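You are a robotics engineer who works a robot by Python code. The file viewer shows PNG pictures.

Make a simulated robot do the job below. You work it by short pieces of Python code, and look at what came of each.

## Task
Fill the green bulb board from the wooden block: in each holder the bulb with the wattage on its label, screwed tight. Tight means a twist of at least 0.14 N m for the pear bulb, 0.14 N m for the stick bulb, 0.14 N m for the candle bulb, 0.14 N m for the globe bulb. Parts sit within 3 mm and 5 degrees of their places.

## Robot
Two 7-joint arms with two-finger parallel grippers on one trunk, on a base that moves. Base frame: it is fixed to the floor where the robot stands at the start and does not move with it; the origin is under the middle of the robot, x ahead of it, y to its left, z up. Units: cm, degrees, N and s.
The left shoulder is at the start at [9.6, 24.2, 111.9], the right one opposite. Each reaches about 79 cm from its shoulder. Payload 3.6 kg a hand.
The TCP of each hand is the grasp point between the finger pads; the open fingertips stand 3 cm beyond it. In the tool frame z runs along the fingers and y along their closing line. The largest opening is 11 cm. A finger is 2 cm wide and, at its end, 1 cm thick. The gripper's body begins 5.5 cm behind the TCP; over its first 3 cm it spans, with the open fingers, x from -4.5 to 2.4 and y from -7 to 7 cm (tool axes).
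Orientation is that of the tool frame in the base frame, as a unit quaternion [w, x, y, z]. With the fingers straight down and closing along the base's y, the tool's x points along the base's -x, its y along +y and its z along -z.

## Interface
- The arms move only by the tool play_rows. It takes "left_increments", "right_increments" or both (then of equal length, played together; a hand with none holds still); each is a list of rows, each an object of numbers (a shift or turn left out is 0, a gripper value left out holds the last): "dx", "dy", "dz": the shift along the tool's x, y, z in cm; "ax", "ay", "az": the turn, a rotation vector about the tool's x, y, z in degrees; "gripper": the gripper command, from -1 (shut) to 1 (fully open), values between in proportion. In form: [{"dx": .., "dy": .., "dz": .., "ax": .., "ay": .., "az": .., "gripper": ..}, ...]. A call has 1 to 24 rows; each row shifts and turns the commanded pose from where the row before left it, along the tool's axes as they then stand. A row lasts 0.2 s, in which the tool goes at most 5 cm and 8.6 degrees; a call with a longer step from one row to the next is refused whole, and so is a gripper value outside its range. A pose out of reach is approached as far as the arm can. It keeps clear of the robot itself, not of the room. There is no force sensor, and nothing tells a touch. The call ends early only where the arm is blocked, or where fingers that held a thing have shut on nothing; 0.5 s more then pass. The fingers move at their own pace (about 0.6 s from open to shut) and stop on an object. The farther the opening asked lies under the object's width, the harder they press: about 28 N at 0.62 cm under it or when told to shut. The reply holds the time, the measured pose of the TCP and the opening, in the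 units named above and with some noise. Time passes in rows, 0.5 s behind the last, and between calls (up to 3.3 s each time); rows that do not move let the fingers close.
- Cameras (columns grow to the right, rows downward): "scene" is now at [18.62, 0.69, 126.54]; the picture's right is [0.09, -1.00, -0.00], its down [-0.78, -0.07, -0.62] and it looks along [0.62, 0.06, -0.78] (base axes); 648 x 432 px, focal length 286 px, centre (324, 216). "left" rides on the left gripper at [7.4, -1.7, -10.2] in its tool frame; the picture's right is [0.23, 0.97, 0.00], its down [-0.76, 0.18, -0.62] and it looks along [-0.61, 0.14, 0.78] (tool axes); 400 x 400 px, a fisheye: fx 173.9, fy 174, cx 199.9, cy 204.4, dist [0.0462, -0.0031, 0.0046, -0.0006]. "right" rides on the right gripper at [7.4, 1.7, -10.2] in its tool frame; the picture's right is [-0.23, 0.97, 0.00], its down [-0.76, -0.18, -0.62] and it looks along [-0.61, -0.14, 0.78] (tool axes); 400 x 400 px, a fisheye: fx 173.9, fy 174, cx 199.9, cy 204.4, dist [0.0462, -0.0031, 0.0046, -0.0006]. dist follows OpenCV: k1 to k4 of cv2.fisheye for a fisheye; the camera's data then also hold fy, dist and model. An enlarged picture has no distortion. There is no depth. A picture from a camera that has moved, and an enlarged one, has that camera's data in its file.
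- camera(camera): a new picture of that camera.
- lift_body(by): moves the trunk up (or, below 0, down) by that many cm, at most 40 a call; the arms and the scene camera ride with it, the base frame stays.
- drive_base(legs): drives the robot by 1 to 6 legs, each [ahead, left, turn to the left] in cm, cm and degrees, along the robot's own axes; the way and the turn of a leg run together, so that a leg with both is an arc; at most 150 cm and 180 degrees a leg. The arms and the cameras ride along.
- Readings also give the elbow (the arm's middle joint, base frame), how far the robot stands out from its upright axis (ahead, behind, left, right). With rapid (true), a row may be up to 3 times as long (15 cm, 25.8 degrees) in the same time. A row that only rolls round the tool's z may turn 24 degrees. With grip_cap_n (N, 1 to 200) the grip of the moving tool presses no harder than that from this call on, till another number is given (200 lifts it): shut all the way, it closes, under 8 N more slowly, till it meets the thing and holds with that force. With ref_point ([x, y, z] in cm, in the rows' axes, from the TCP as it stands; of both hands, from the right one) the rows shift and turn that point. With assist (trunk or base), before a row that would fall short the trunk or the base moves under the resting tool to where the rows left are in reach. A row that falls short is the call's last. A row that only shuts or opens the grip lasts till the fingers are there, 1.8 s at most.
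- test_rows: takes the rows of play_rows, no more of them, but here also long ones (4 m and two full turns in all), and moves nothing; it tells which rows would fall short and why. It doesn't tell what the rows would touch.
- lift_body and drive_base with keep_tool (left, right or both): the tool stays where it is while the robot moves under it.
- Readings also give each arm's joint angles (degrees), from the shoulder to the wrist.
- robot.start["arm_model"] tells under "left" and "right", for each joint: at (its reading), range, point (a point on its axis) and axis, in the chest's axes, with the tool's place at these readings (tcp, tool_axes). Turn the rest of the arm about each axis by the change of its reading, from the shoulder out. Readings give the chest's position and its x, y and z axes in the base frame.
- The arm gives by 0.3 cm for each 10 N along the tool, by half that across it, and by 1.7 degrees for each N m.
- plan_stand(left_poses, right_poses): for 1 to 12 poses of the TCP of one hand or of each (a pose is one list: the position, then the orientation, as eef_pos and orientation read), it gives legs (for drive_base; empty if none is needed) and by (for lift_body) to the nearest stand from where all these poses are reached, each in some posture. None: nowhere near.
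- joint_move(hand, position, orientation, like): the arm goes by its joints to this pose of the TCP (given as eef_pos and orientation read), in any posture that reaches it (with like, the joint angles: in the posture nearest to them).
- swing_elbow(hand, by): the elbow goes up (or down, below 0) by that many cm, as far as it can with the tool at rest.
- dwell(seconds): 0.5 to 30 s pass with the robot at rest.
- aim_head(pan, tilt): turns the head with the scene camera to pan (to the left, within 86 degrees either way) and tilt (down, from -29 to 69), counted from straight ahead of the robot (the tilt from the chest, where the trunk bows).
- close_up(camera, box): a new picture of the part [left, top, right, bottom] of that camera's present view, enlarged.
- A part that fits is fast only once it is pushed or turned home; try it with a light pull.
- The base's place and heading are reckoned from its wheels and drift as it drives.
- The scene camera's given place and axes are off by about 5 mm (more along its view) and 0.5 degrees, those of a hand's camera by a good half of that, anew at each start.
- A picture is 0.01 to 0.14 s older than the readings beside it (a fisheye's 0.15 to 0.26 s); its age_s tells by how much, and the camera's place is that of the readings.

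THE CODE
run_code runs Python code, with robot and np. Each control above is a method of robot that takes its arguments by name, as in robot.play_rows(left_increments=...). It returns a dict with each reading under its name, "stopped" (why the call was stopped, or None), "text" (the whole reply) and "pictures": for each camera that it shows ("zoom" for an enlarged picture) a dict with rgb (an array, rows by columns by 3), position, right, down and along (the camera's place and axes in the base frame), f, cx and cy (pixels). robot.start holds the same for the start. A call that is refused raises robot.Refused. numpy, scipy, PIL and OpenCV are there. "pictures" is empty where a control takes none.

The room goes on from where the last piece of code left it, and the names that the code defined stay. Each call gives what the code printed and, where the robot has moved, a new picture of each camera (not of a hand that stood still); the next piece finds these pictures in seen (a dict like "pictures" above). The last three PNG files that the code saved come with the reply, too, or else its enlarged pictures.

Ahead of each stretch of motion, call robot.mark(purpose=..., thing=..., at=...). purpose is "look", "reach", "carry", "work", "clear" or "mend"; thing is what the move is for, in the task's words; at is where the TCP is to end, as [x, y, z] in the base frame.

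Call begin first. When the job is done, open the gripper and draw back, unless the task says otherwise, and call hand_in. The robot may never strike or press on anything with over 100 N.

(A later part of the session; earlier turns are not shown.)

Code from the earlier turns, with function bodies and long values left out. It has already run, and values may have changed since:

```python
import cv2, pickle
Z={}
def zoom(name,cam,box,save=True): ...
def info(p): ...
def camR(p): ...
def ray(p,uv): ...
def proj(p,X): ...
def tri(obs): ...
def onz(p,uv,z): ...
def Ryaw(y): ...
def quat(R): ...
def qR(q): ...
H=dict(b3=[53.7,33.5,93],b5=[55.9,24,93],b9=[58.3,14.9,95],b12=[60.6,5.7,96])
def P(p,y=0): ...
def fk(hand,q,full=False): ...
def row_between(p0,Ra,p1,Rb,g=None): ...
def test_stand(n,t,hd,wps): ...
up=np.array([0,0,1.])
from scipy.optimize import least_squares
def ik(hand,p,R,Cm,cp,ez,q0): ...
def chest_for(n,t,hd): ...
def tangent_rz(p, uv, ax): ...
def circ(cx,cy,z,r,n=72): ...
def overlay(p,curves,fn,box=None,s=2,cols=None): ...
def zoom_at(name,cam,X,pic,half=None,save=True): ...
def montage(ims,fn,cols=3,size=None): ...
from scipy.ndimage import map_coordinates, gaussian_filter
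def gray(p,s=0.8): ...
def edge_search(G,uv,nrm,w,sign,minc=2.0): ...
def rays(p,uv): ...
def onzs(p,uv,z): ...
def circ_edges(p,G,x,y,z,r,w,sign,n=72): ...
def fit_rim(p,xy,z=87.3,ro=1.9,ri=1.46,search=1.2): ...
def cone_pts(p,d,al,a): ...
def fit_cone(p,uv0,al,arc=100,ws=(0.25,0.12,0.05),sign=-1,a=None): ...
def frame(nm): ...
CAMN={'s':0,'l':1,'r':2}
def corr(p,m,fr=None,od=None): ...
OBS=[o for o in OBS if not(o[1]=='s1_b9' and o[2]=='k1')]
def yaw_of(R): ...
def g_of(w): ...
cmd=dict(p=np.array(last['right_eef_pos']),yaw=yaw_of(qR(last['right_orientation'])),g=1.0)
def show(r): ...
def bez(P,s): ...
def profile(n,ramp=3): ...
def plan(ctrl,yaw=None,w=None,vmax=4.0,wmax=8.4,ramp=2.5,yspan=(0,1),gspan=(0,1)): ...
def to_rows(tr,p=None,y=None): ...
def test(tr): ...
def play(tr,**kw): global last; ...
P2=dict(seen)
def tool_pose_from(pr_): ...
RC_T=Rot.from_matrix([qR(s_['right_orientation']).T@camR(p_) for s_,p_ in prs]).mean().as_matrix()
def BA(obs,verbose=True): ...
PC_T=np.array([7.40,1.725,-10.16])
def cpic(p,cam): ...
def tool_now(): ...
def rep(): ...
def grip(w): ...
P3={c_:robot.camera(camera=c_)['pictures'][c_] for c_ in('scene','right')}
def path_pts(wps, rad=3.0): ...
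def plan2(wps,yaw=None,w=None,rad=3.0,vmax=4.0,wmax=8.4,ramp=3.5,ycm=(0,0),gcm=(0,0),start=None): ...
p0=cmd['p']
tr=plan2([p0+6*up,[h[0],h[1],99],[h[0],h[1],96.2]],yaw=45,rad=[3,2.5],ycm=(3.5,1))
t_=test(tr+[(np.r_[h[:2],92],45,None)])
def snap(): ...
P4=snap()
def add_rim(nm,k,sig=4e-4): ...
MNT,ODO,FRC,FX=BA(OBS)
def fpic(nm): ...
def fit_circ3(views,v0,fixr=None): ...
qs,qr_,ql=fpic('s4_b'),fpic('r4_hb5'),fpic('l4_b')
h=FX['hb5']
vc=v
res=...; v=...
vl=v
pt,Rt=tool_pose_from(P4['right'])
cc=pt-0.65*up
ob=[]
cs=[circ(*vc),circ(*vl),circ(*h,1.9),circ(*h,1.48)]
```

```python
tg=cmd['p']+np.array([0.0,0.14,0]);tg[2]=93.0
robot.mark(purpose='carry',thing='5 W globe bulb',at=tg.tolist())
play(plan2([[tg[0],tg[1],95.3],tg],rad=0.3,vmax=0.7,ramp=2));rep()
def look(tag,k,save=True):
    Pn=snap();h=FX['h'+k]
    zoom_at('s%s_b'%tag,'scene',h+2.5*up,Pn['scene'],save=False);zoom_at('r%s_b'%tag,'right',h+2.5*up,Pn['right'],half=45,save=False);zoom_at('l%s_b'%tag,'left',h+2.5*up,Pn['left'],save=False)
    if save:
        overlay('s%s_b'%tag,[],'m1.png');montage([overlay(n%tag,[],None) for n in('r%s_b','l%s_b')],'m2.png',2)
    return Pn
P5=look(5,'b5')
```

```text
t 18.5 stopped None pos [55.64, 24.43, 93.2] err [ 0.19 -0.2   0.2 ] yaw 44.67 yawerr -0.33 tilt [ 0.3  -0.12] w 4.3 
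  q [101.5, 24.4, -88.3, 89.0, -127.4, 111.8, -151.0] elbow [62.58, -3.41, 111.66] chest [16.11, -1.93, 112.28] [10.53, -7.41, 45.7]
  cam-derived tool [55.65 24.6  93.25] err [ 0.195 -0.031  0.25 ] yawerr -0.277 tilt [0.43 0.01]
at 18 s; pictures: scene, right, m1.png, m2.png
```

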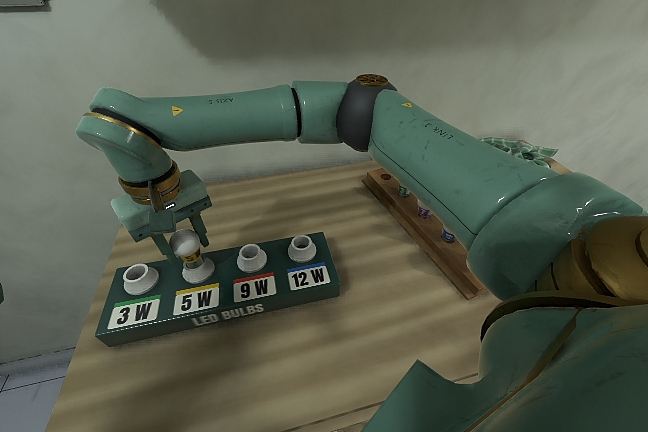

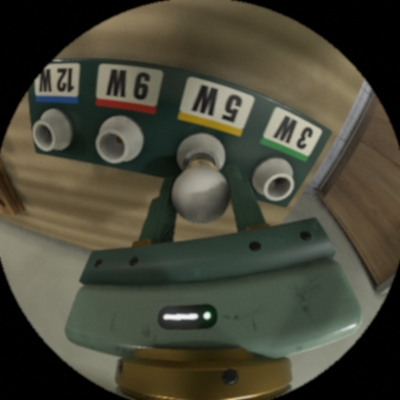

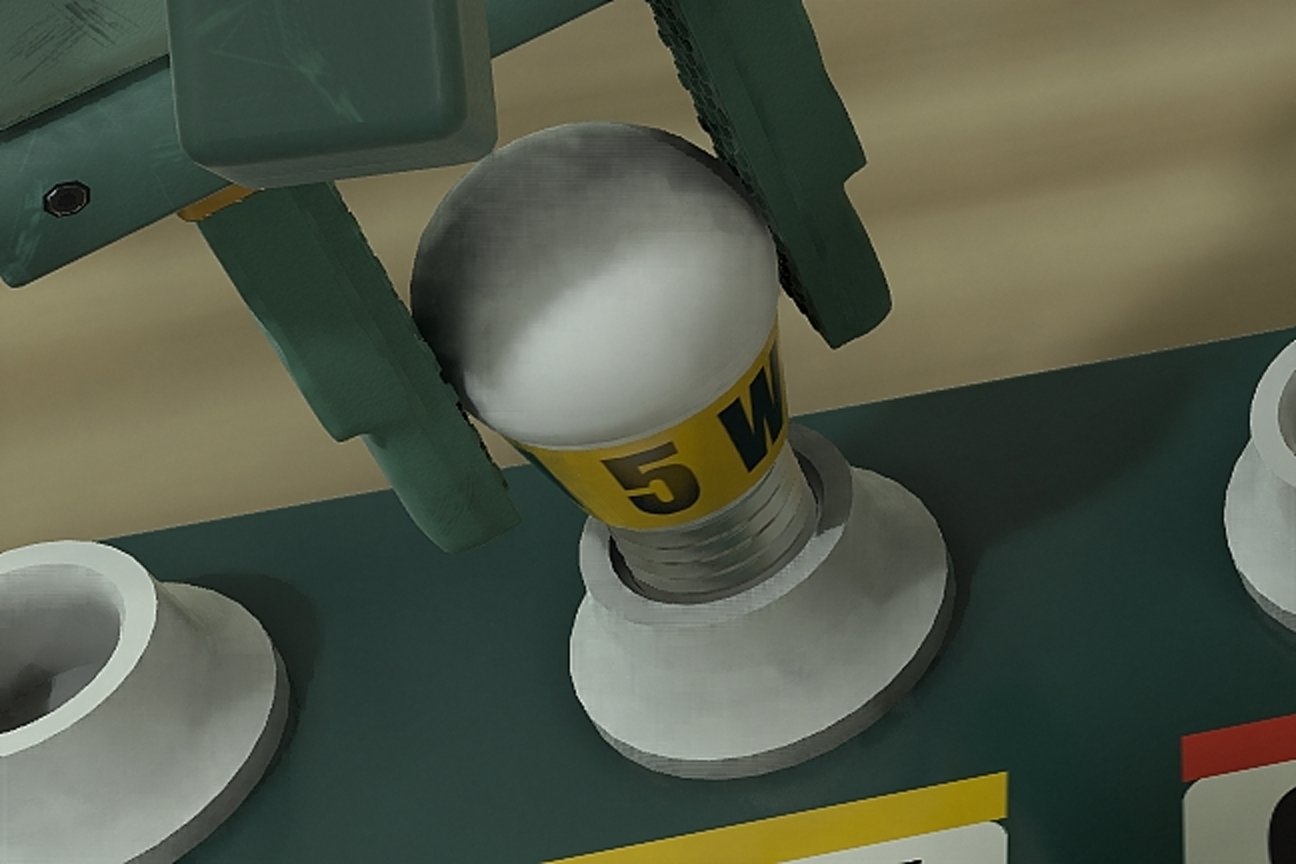

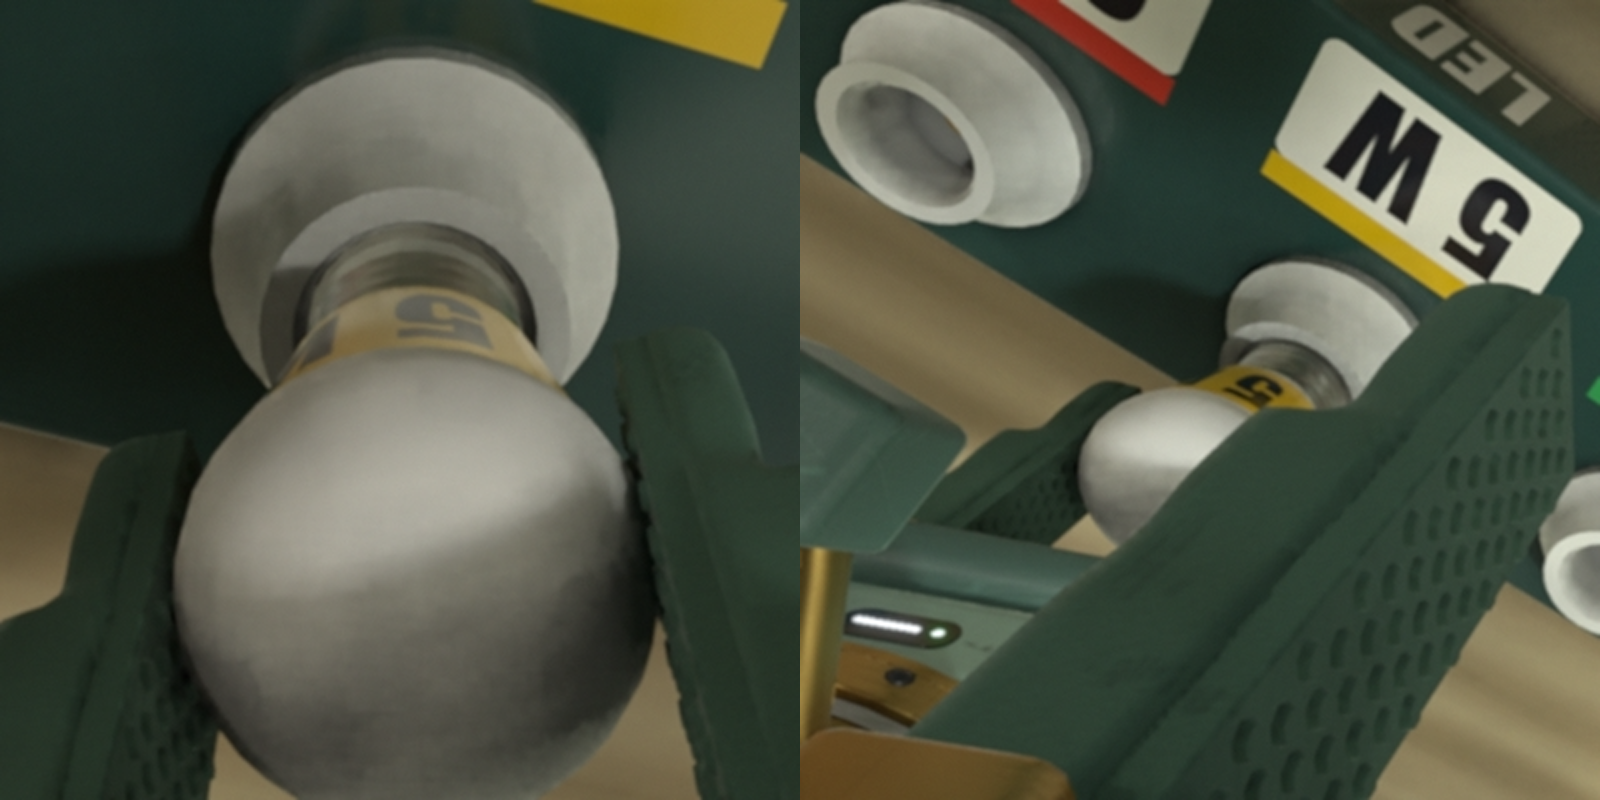

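```python
qs,qr_=fpic('s5_b'),fpic('r5_b')
def chroma(p,s=0.9):
    a=p['rgb'].astype(float);a=np.stack([gaussian_filter(a[...,i],s) for i in range(3)],-1);return (a.max(2)-a.min(2))/(a.max(2)+15)*200
v,res=fit_circ3([(qs,np.array([(612,526),(645,529),(680,523),(720,504),(755,477),(782,444)])/2+.25),(qr_,np.array([(305,338),(335,308),(370,291),(410,286),(450,291),(490,308),(520,335)])/2+.25)],np.r_[h[:2],89.3,1.49],fixr=1.494);print('label bottom',v,res.round(3))
pt,Rt=tool_pose_from(P5['right']);cc=pt-0.6*up;ob=[]
for q in (qs,qr_):
    dist=np.linalg.norm(cc-q['position']);c_,al_,n_,m_=fit_cone(q,proj(q,cc)[0],2.245/dist,arc=110,ws=(0.1,0.04),sign=0);ob.append((q,c_));print(n_,m_,q['position']+ray(q,c_)[1]*2.22/np.sin(al_))
print('centre',tri(ob),'tool',pt,'holder',h)
cs=[circ(*v),circ(*h,1.9),circ(*h,1.48),circ(*h,1.32)]
overlay(qs,cs,'m1.png',box=(230,130,500,400),s=3);overlay(qr_,cs,'m2.png')
for P_ in (P3,P4,P5):
    print(P_['right']['position'],P_['scene']['position'])
montage([cv2.resize(P_['right']['rgb'][140:250,145:255],None,fx=4,fy=4,interpolation=cv2.INTER_CUBIC) for P_ in(P3,P4,P5)],'m3.png')
```

```text
label bottom [55.657 24.567 89.06   1.494] [ 0.029  0.023  0.008 -0.046 -0.057  0.007 -0.003  0.014  0.019 -0.001 -0.009 -0.01  -0.016  0.   ]
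43 0.005011602359527426 [55.445 24.382 92.737]
37 0.0036790669664132566 [55.542 24.495 92.697]
centre (array([55.731, 24.613, 92.393]), array([0.002, 0.002])) tool [55.648 24.603 93.25 ] holder [55.522 24.462 87.46 ]
[82.19 -9.69 97.82] [ 26.73   0.78 127.61]
[ 49.01  20.44 106.23] [ 26.74   0.83 127.55]
[ 49.1   20.62 103.36] [ 26.73   0.75 127.57]
at 18 s; pictures: m1.png, m2.png, m3.png
```

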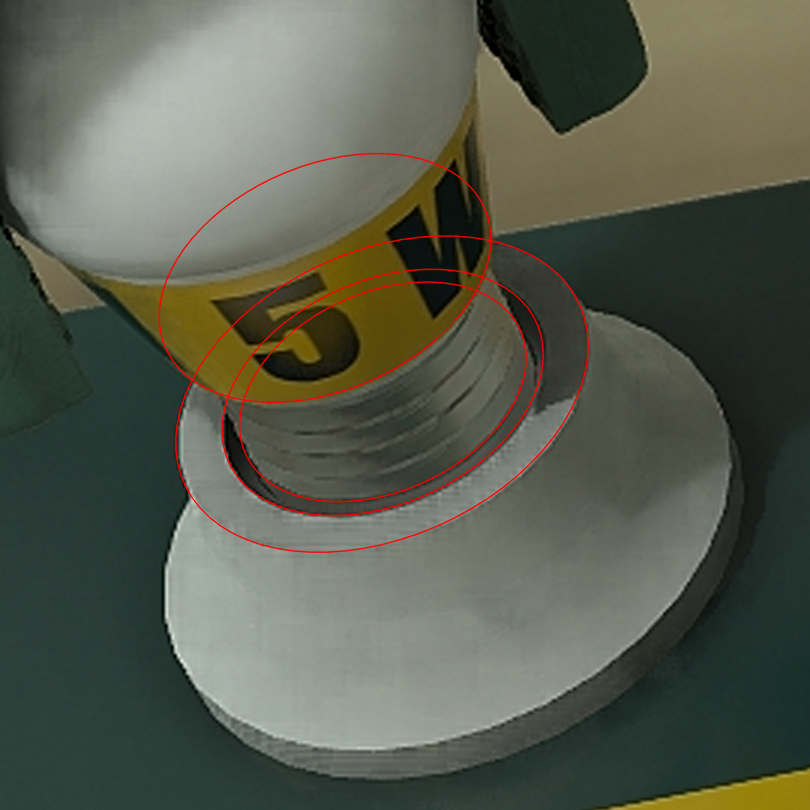

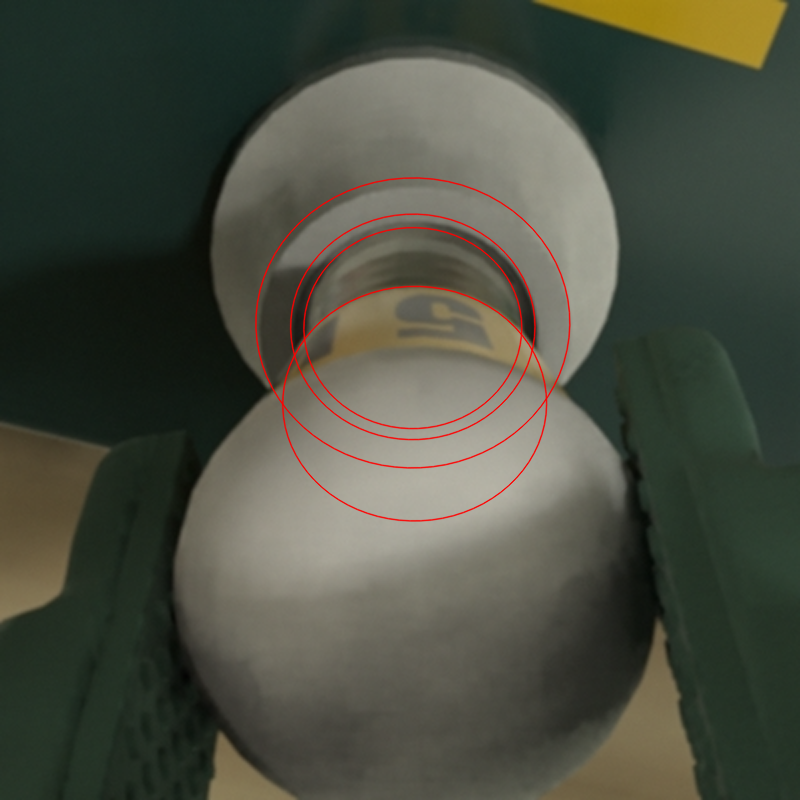

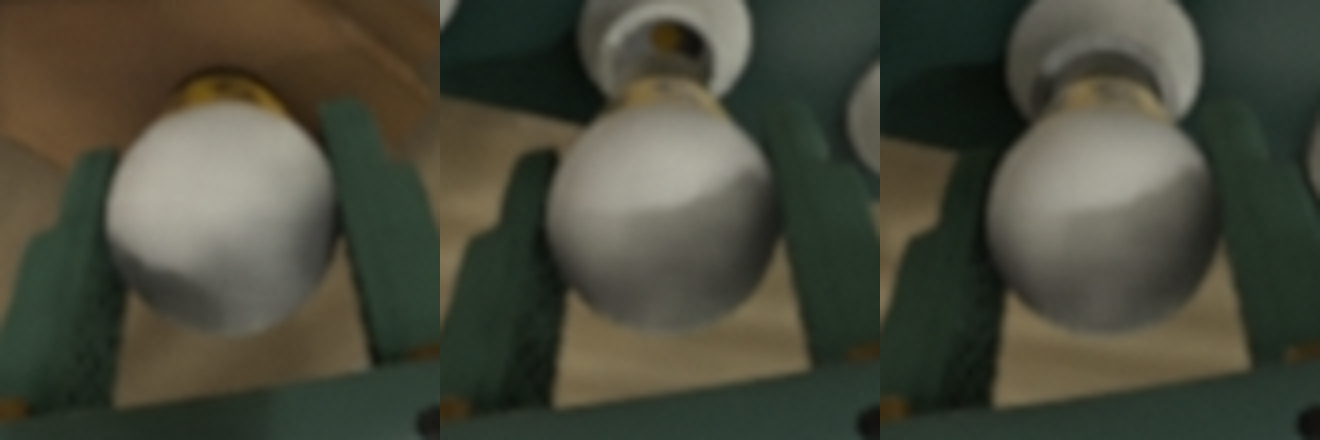

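```python
def roll(deg,dz=0.0,step=24,w=None,start=None):
    s_=start or cmd;n=1
    while np.diff(np.r_[0,profile(n,1.0)]).max()*abs(deg)>step:n+=1
    return [(s_['p']+u*dz*up,s_['yaw']-u*deg,None if w is None else g_of(w)) for u in profile(n,1.0)]
robot.mark(purpose='work',thing='5 W globe bulb',at=cmd['p'].tolist())
r=play(roll(311));rep();print([l for l in r['text'].split('\n') if 'allow' in l])
P6=look(6,'b5')
```

```text
t 21.6 stopped None pos [55.58, 24.5, 92.79] err [ 0.13 -0.13 -0.21] yaw -266.03 yawerr -0.03 tilt [-0.08 -0.08] w 4.26 
  q [89.6, 22.7, -72.0, 89.1, -148.3, 128.8, 148.6] elbow [61.92, -3.42, 106.56] chest [16.14, -1.89, 112.35] [10.52, -7.41, 45.7]
  cam-derived tool [55.47 24.67 92.81] err [ 0.019  0.041 -0.187] yawerr -0.183 tilt [-0.09  0.03]
["right joints allow a turn about the tool's z of: [30.0, -340.0]"]
at 22 s; pictures: scene, right, m1.png, m2.png
```

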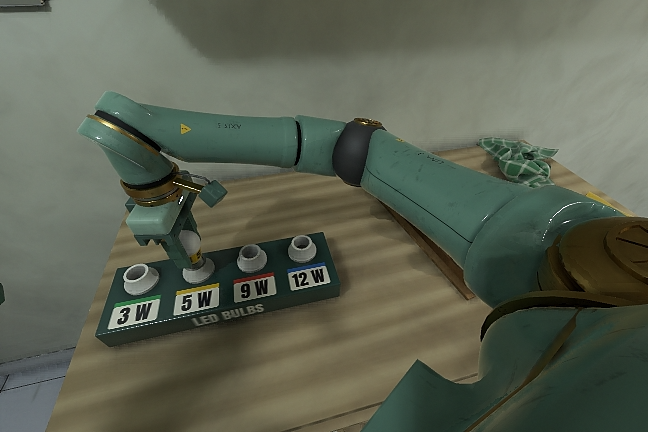

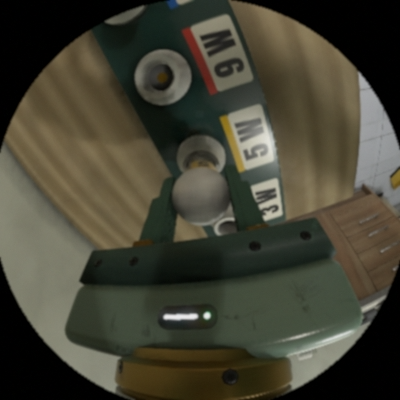

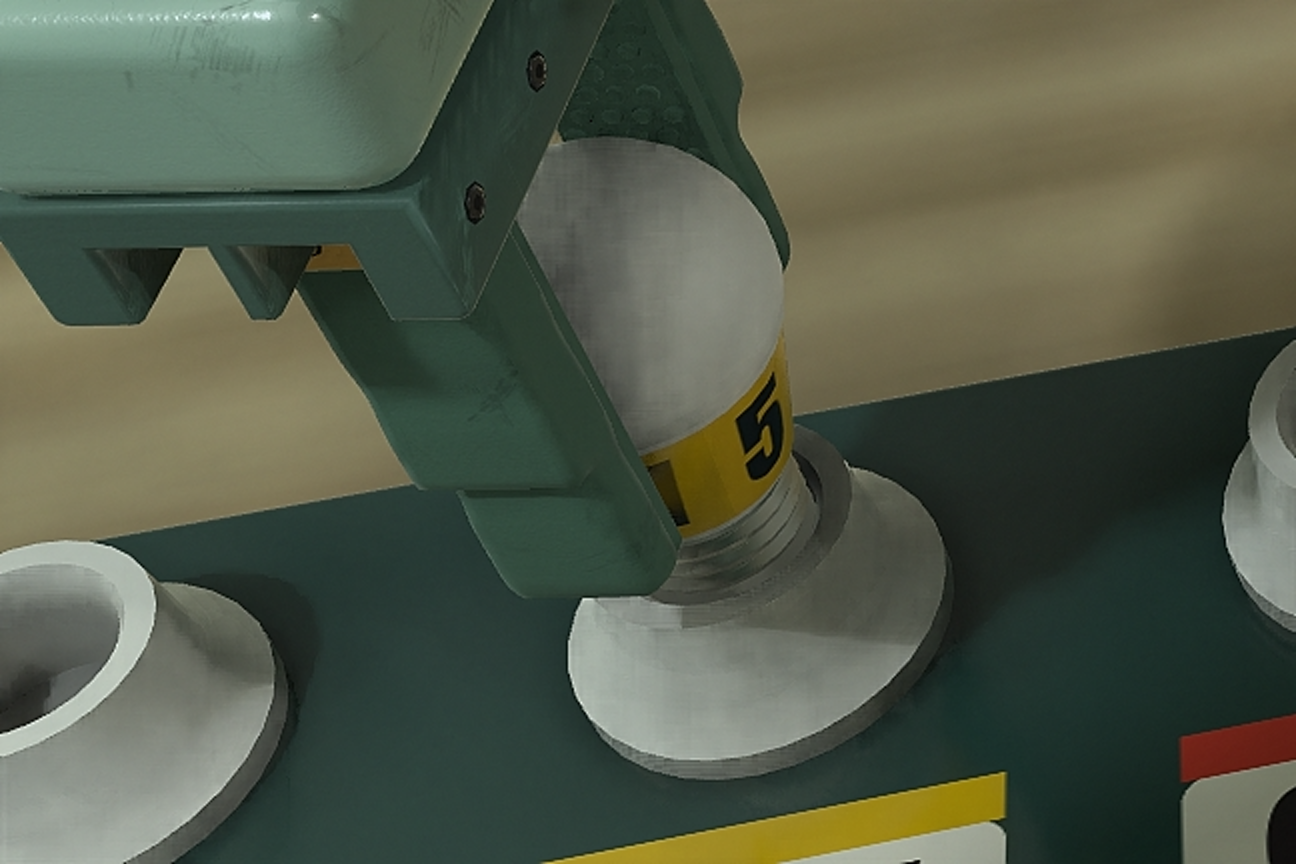

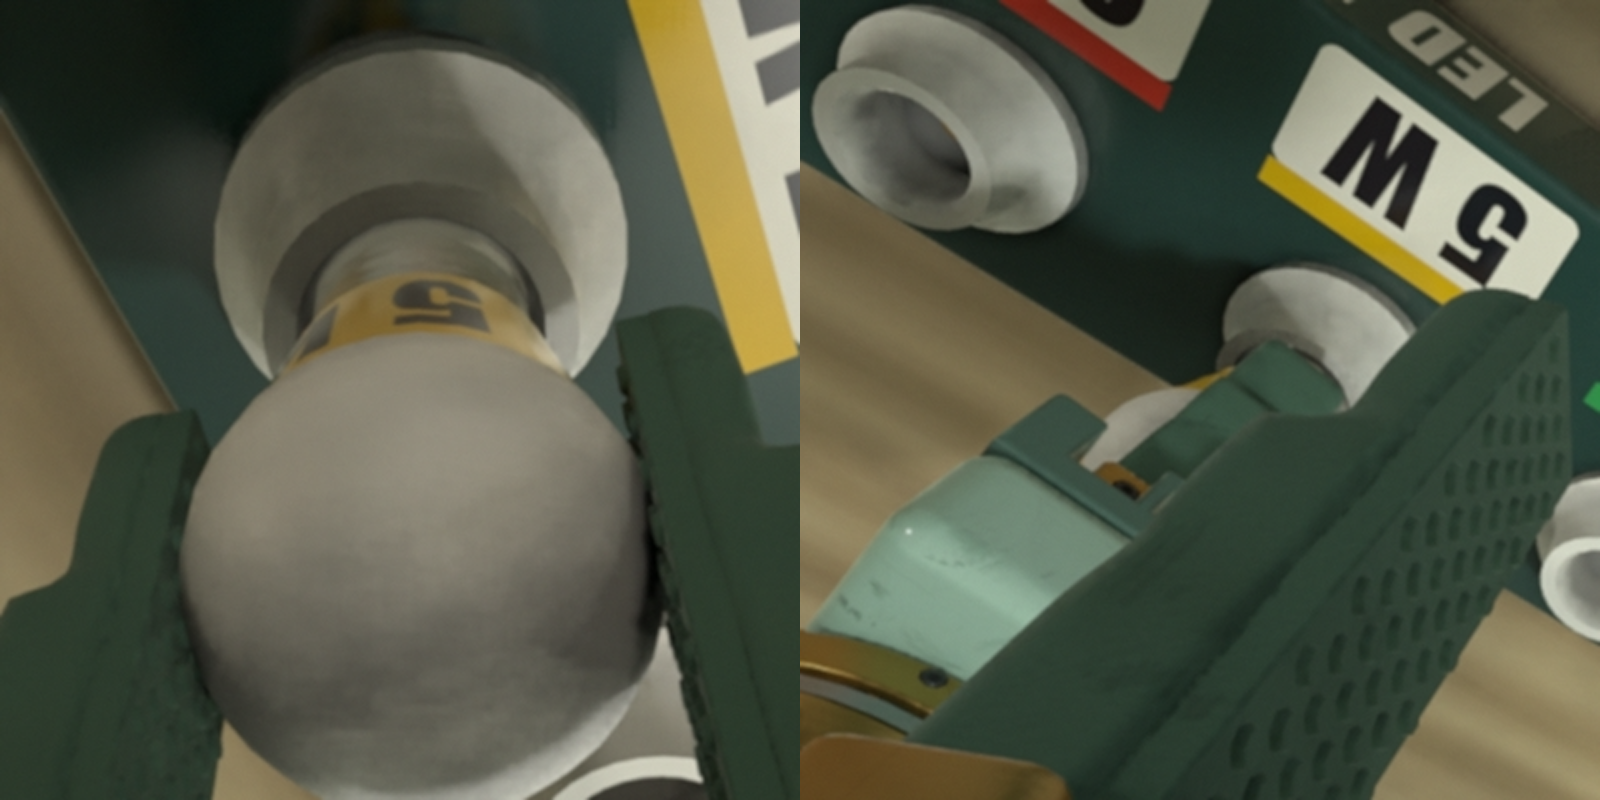

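```python
print('block plate top',tangent_rz(cpic(Z['s_b9'],'s'),(263,402),onz(cpic(Z['s_b9'],'s'),(284,367),82.83)))
def end(tr):
    g=[t[2] for t in tr if t[2] is not None]
    return dict(p=np.array(tr[-1][0]),yaw=tr[-1][1],g=g[-1] if g else cmd['g'])
def hold(s_,w): return [(np.array(s_['p']),s_['yaw'],g_of(w))]
robot.mark(purpose='work',thing='5 W globe bulb',at=(cmd['p']-0.4*up).tolist())
tr=grip(5.7);tr+=roll(-322,start=end(tr));tr+=hold(end(tr),0)
play(tr,grip_cap_n=6);rep()
P7=look(7,'b5',False)
try:
    play(roll(143,dz=-0.17))
except robot.Refused as e:
    print('refused',e);play(roll(143,dz=-0.17),rapid=True)
rep();P8=look(8,'b5',False)
montage([Z[n]['rgb'] for n in('s7_b','s8_b')],'m1.png',2);montage([overlay(n,[],None) for n in('r7_b','r8_b')],'m2.png',2)
```

```text
block plate top (np.float64(-0.07752361408865711), np.float64(80.98631597348567))
t 26.8 stopped None pos [55.58, 24.55, 92.94] err [ 0.13 -0.08 -0.06] yaw 56.05 yawerr 0.05 tilt [-0.15  0.05] w 4.34 
  q [115.6, 22.7, -108.6, 89.1, -104.4, 91.9, -154.8] elbow [61.89, -3.28, 117.65] chest [16.16, -1.89, 112.28] [10.52, -7.41, 45.7]
  cam-derived tool [55.69 24.58 93.  ] err [ 0.232 -0.053  0.004] yawerr -0.109 tilt [-0.07  0.12]
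t 28.6 stopped None pos [55.48, 24.39, 92.85] err [ 0.03 -0.24  0.02] yaw -87.25 yawerr -0.25 tilt [ 0.01 -0.32] w 4.34 
  q [107.3, 24.3, -97.2, 89.2, -117.3, 102.8, -15.0] elbow [62.54, -3.42, 113.9] chest [16.12, -1.89, 112.34] [10.52, -7.41, 45.7]
  cam-derived tool [55.54 24.53 92.8 ] err [ 0.088 -0.102 -0.026] yawerr -0.237 tilt [-0.07 -0.25]
at 29 s; pictures: scene, right, m1.png, m2.png
```

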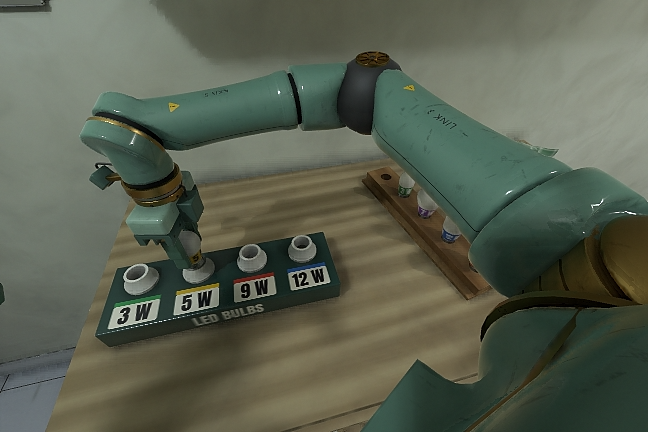

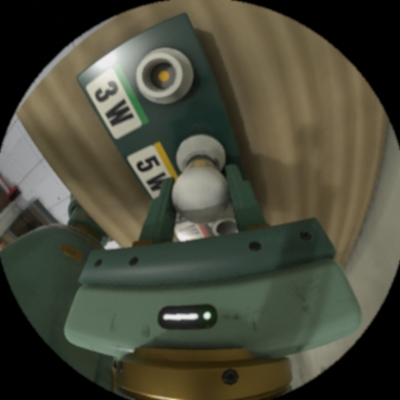

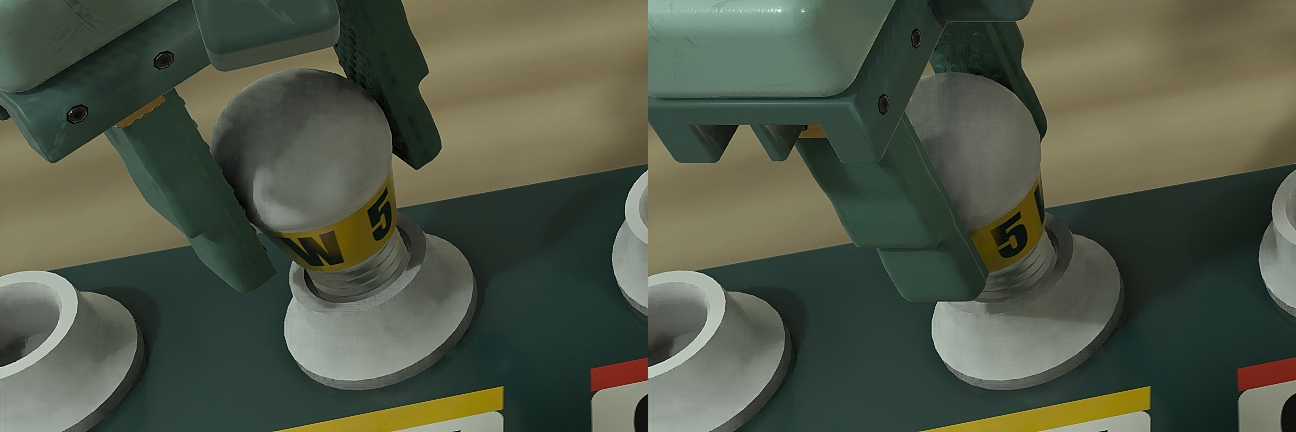

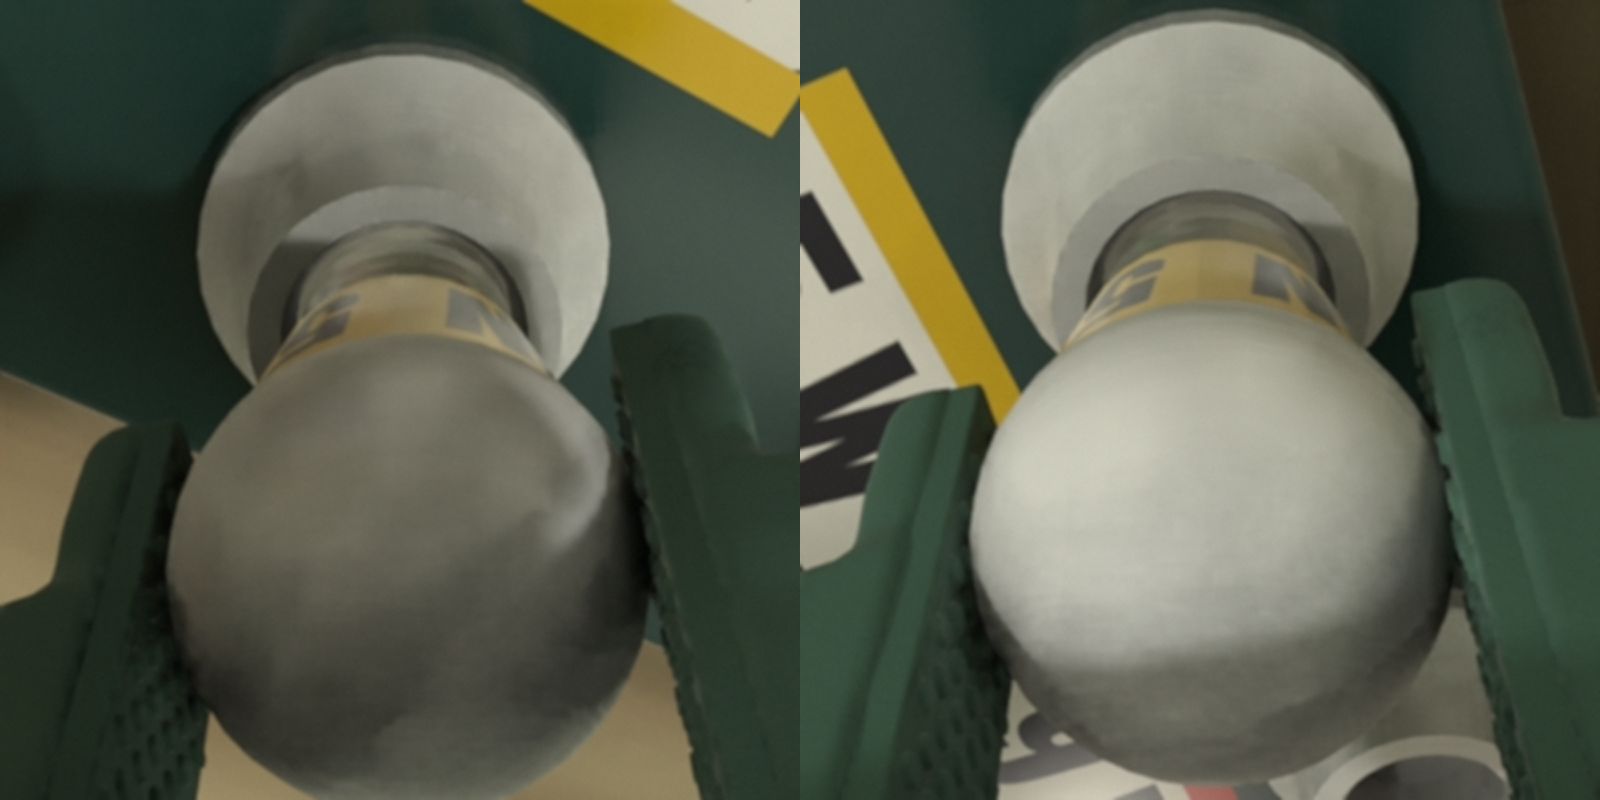

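```python
def labelpic(tag):
    return zoom('lab%s'%tag,'right',[166,122,236,192],False)
labelpic(8)
r=play(roll(190,dz=-0.2));rep();P9=look(9,'b5',False);labelpic(9)
montage([Z[n]['rgb'] for n in('s8_b','s9_b')],'m1.png',2);montage([overlay(n,[],None) for n in('lab8','lab9')],'m2.png',2)
```

```text
t 30.7 stopped None pos [55.52, 24.55, 92.57] err [ 0.07 -0.08 -0.06] yaw -277.22 yawerr -0.22 tilt [ 0.23 -0.26] w 4.34 
  q [88.6, 22.4, -71.1, 89.0, -150.2, 129.8, 158.9] elbow [61.64, -2.93, 105.87] chest [16.05, -1.8, 112.29] [10.52, -7.41, 45.7]
  cam-derived tool [55.68 24.64 92.75] err [0.23  0.005 0.119] yawerr -0.288 tilt [ 0.25 -0.19]
at 31 s; pictures: scene, right, m1.png, m2.png
```

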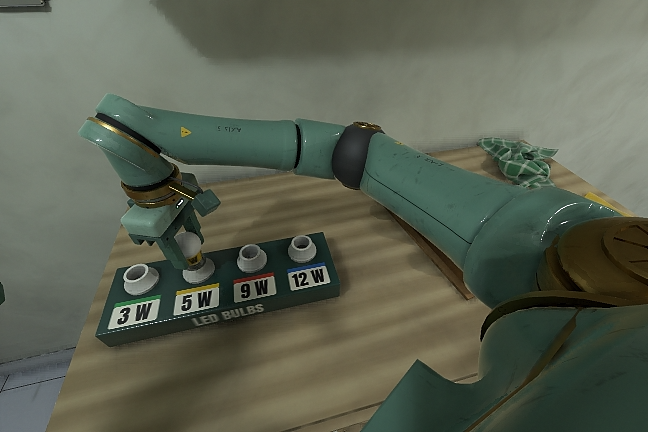

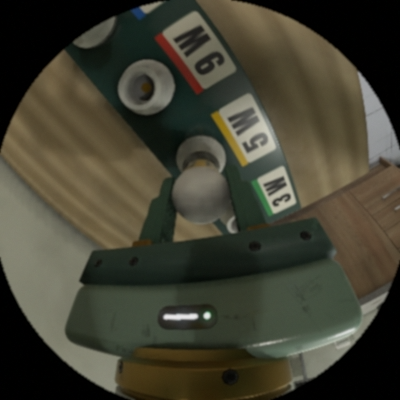

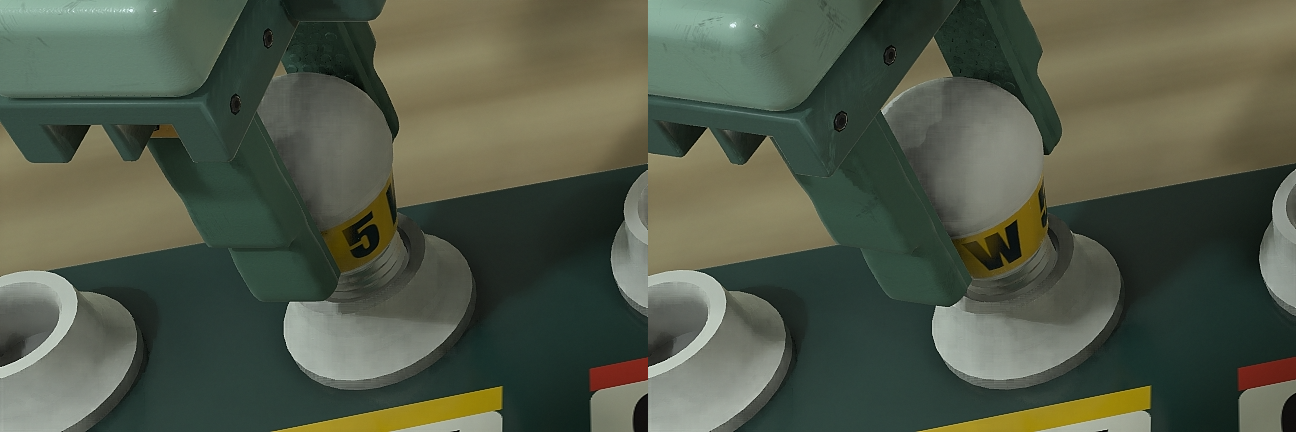

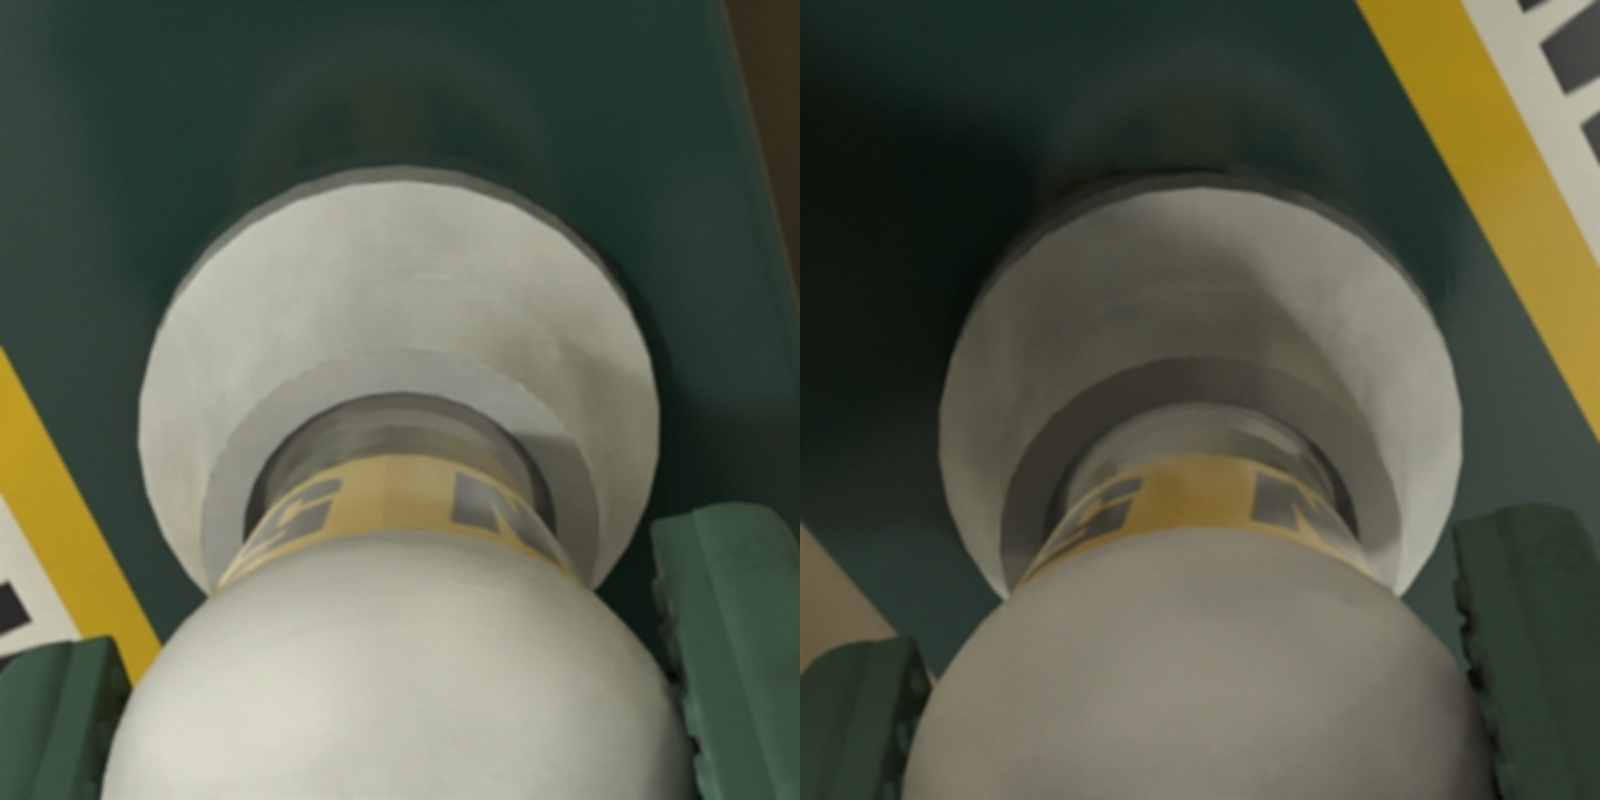

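```python
def tool_pic(p):
    q=dict(p);q.update(position=PC_T,right=RC_T[:,0],down=RC_T[:,1],along=RC_T[:,2]);return cpic(q,'r')
def unwrap(p,zb,rb=1.5,slope=0.2,hgt=1.5,span=60):
    q=tool_pic(p);a=np.radians(13.1+np.arange(-span,span+.01,0.5));s=np.linspace(0.15,hgt,40)
    X=np.stack([(rb+slope*s)[:,None]*np.cos(a),(rb+slope*s)[:,None]*np.sin(a),(zb-s)[:,None]+0*a],-1)
    uv=proj(q,X.reshape(-1,3)).reshape(40,-1,2).astype(np.float32)-0.5
    return cv2.remap(p['rgb'],uv[...,0],uv[...,1],cv2.INTER_LINEAR)
def slip(pa,pb,zb,**kw):
    A,B_=[chroma(dict(rgb=unwrap(p,zb,**kw)),0.7) for p in(pa,pb)];n=A.shape[1];out=[]
    for s in range(-150,151):
        a=A[:,max(0,s):n+min(0,s)];b_=B_[:,max(0,-s):n+min(0,-s)];out.append(np.corrcoef(a.ravel(),b_.ravel())[0,1])
    j=int(np.argmax(out));return (j-150)*0.5,round(float(out[j]),2),round(float(out[150]),2)
def board_shift():
    Pn=robot.camera(camera='scene')['pictures']['scene'];o=[]
    for (x0,y0,x1,y1) in [(95,295,165,345),(280,262,345,300)]:
        a,b_=[p['rgb'][y0:y1,x0:x1].mean(2).astype(np.float32) for p in(P2['scene'],Pn)]
        o+=list(cv2.phaseCorrelate(a,b_,cv2.createHanningWindow(a.shape[::-1],cv2.CV_32F))[0])
    return np.round(o,2)
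print(slip(Z['lab8'],Z['lab9'],4.15),board_shift())
robot.mark(purpose='work',thing='5 W globe bulb',at=(cmd['p']-0.35*up).tolist())
tr=grip(5.7);tr+=roll(-335,start=end(tr));tr+=hold(end(tr),0)
play(tr,grip_cap_n=6);rep()
ims=[labelpic(10)];turned=644
for i,d_ in enumerate((119,119,95)):
    play(roll(d_,dz=-d_*0.363/360));rep();ims.append(labelpic(11+i));turned+=d_
    s_=slip(ims[0],ims[-1],4.15);bs=board_shift();print(turned,'slip',s_,'board',bs)
    if abs(s_[0])>2 or s_[2]<0.6 or np.abs(bs).max()>1.5:break
montage([p['rgb'] for p in ims],'m3.png',4);P10=look(10,'b5')
```

```text
(-0.5, 0.91, 0.91) [ 0.17  0.12 -0.05  0.19]
t 35.9 stopped None pos [55.52, 24.52, 92.56] err [ 0.07 -0.11 -0.07] yaw 58.0 yawerr -0.0 tilt [-0.26 -0.01] w 4.29 
  q [115.6, 22.5, -109.3, 89.2, -103.9, 91.1, -156.5] elbow [61.79, -3.01, 117.78] chest [16.13, -1.83, 112.19] [10.52, -7.41, 45.7]
  cam-derived tool [55.59 24.57 92.64] err [ 0.139 -0.059  0.005] yawerr -0.035 tilt [-0.08  0.03]
t 37.8 stopped None pos [55.63, 24.53, 92.51] err [ 0.18 -0.1  -0.  ] yaw -61.44 yawerr -0.44 tilt [-0.26  0.02] w 4.27 
  q [108.6, 24.1, -99.6, 89.1, -114.7, 99.9, -39.7] elbow [62.37, -3.51, 114.89] chest [16.11, -1.86, 112.23] [10.52, -7.4, 45.7]
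  cam-derived tool [55.66 24.55 92.61] err [ 0.208 -0.082  0.104] yawerr -0.427 tilt [-0.18 -0.08]
763 slip (55.0, 0.64, 0.48) board [-0.05  0.06 -0.    0.03]
at 38 s; pictures: scene, right, m3.png, m1.png, m2.png
```

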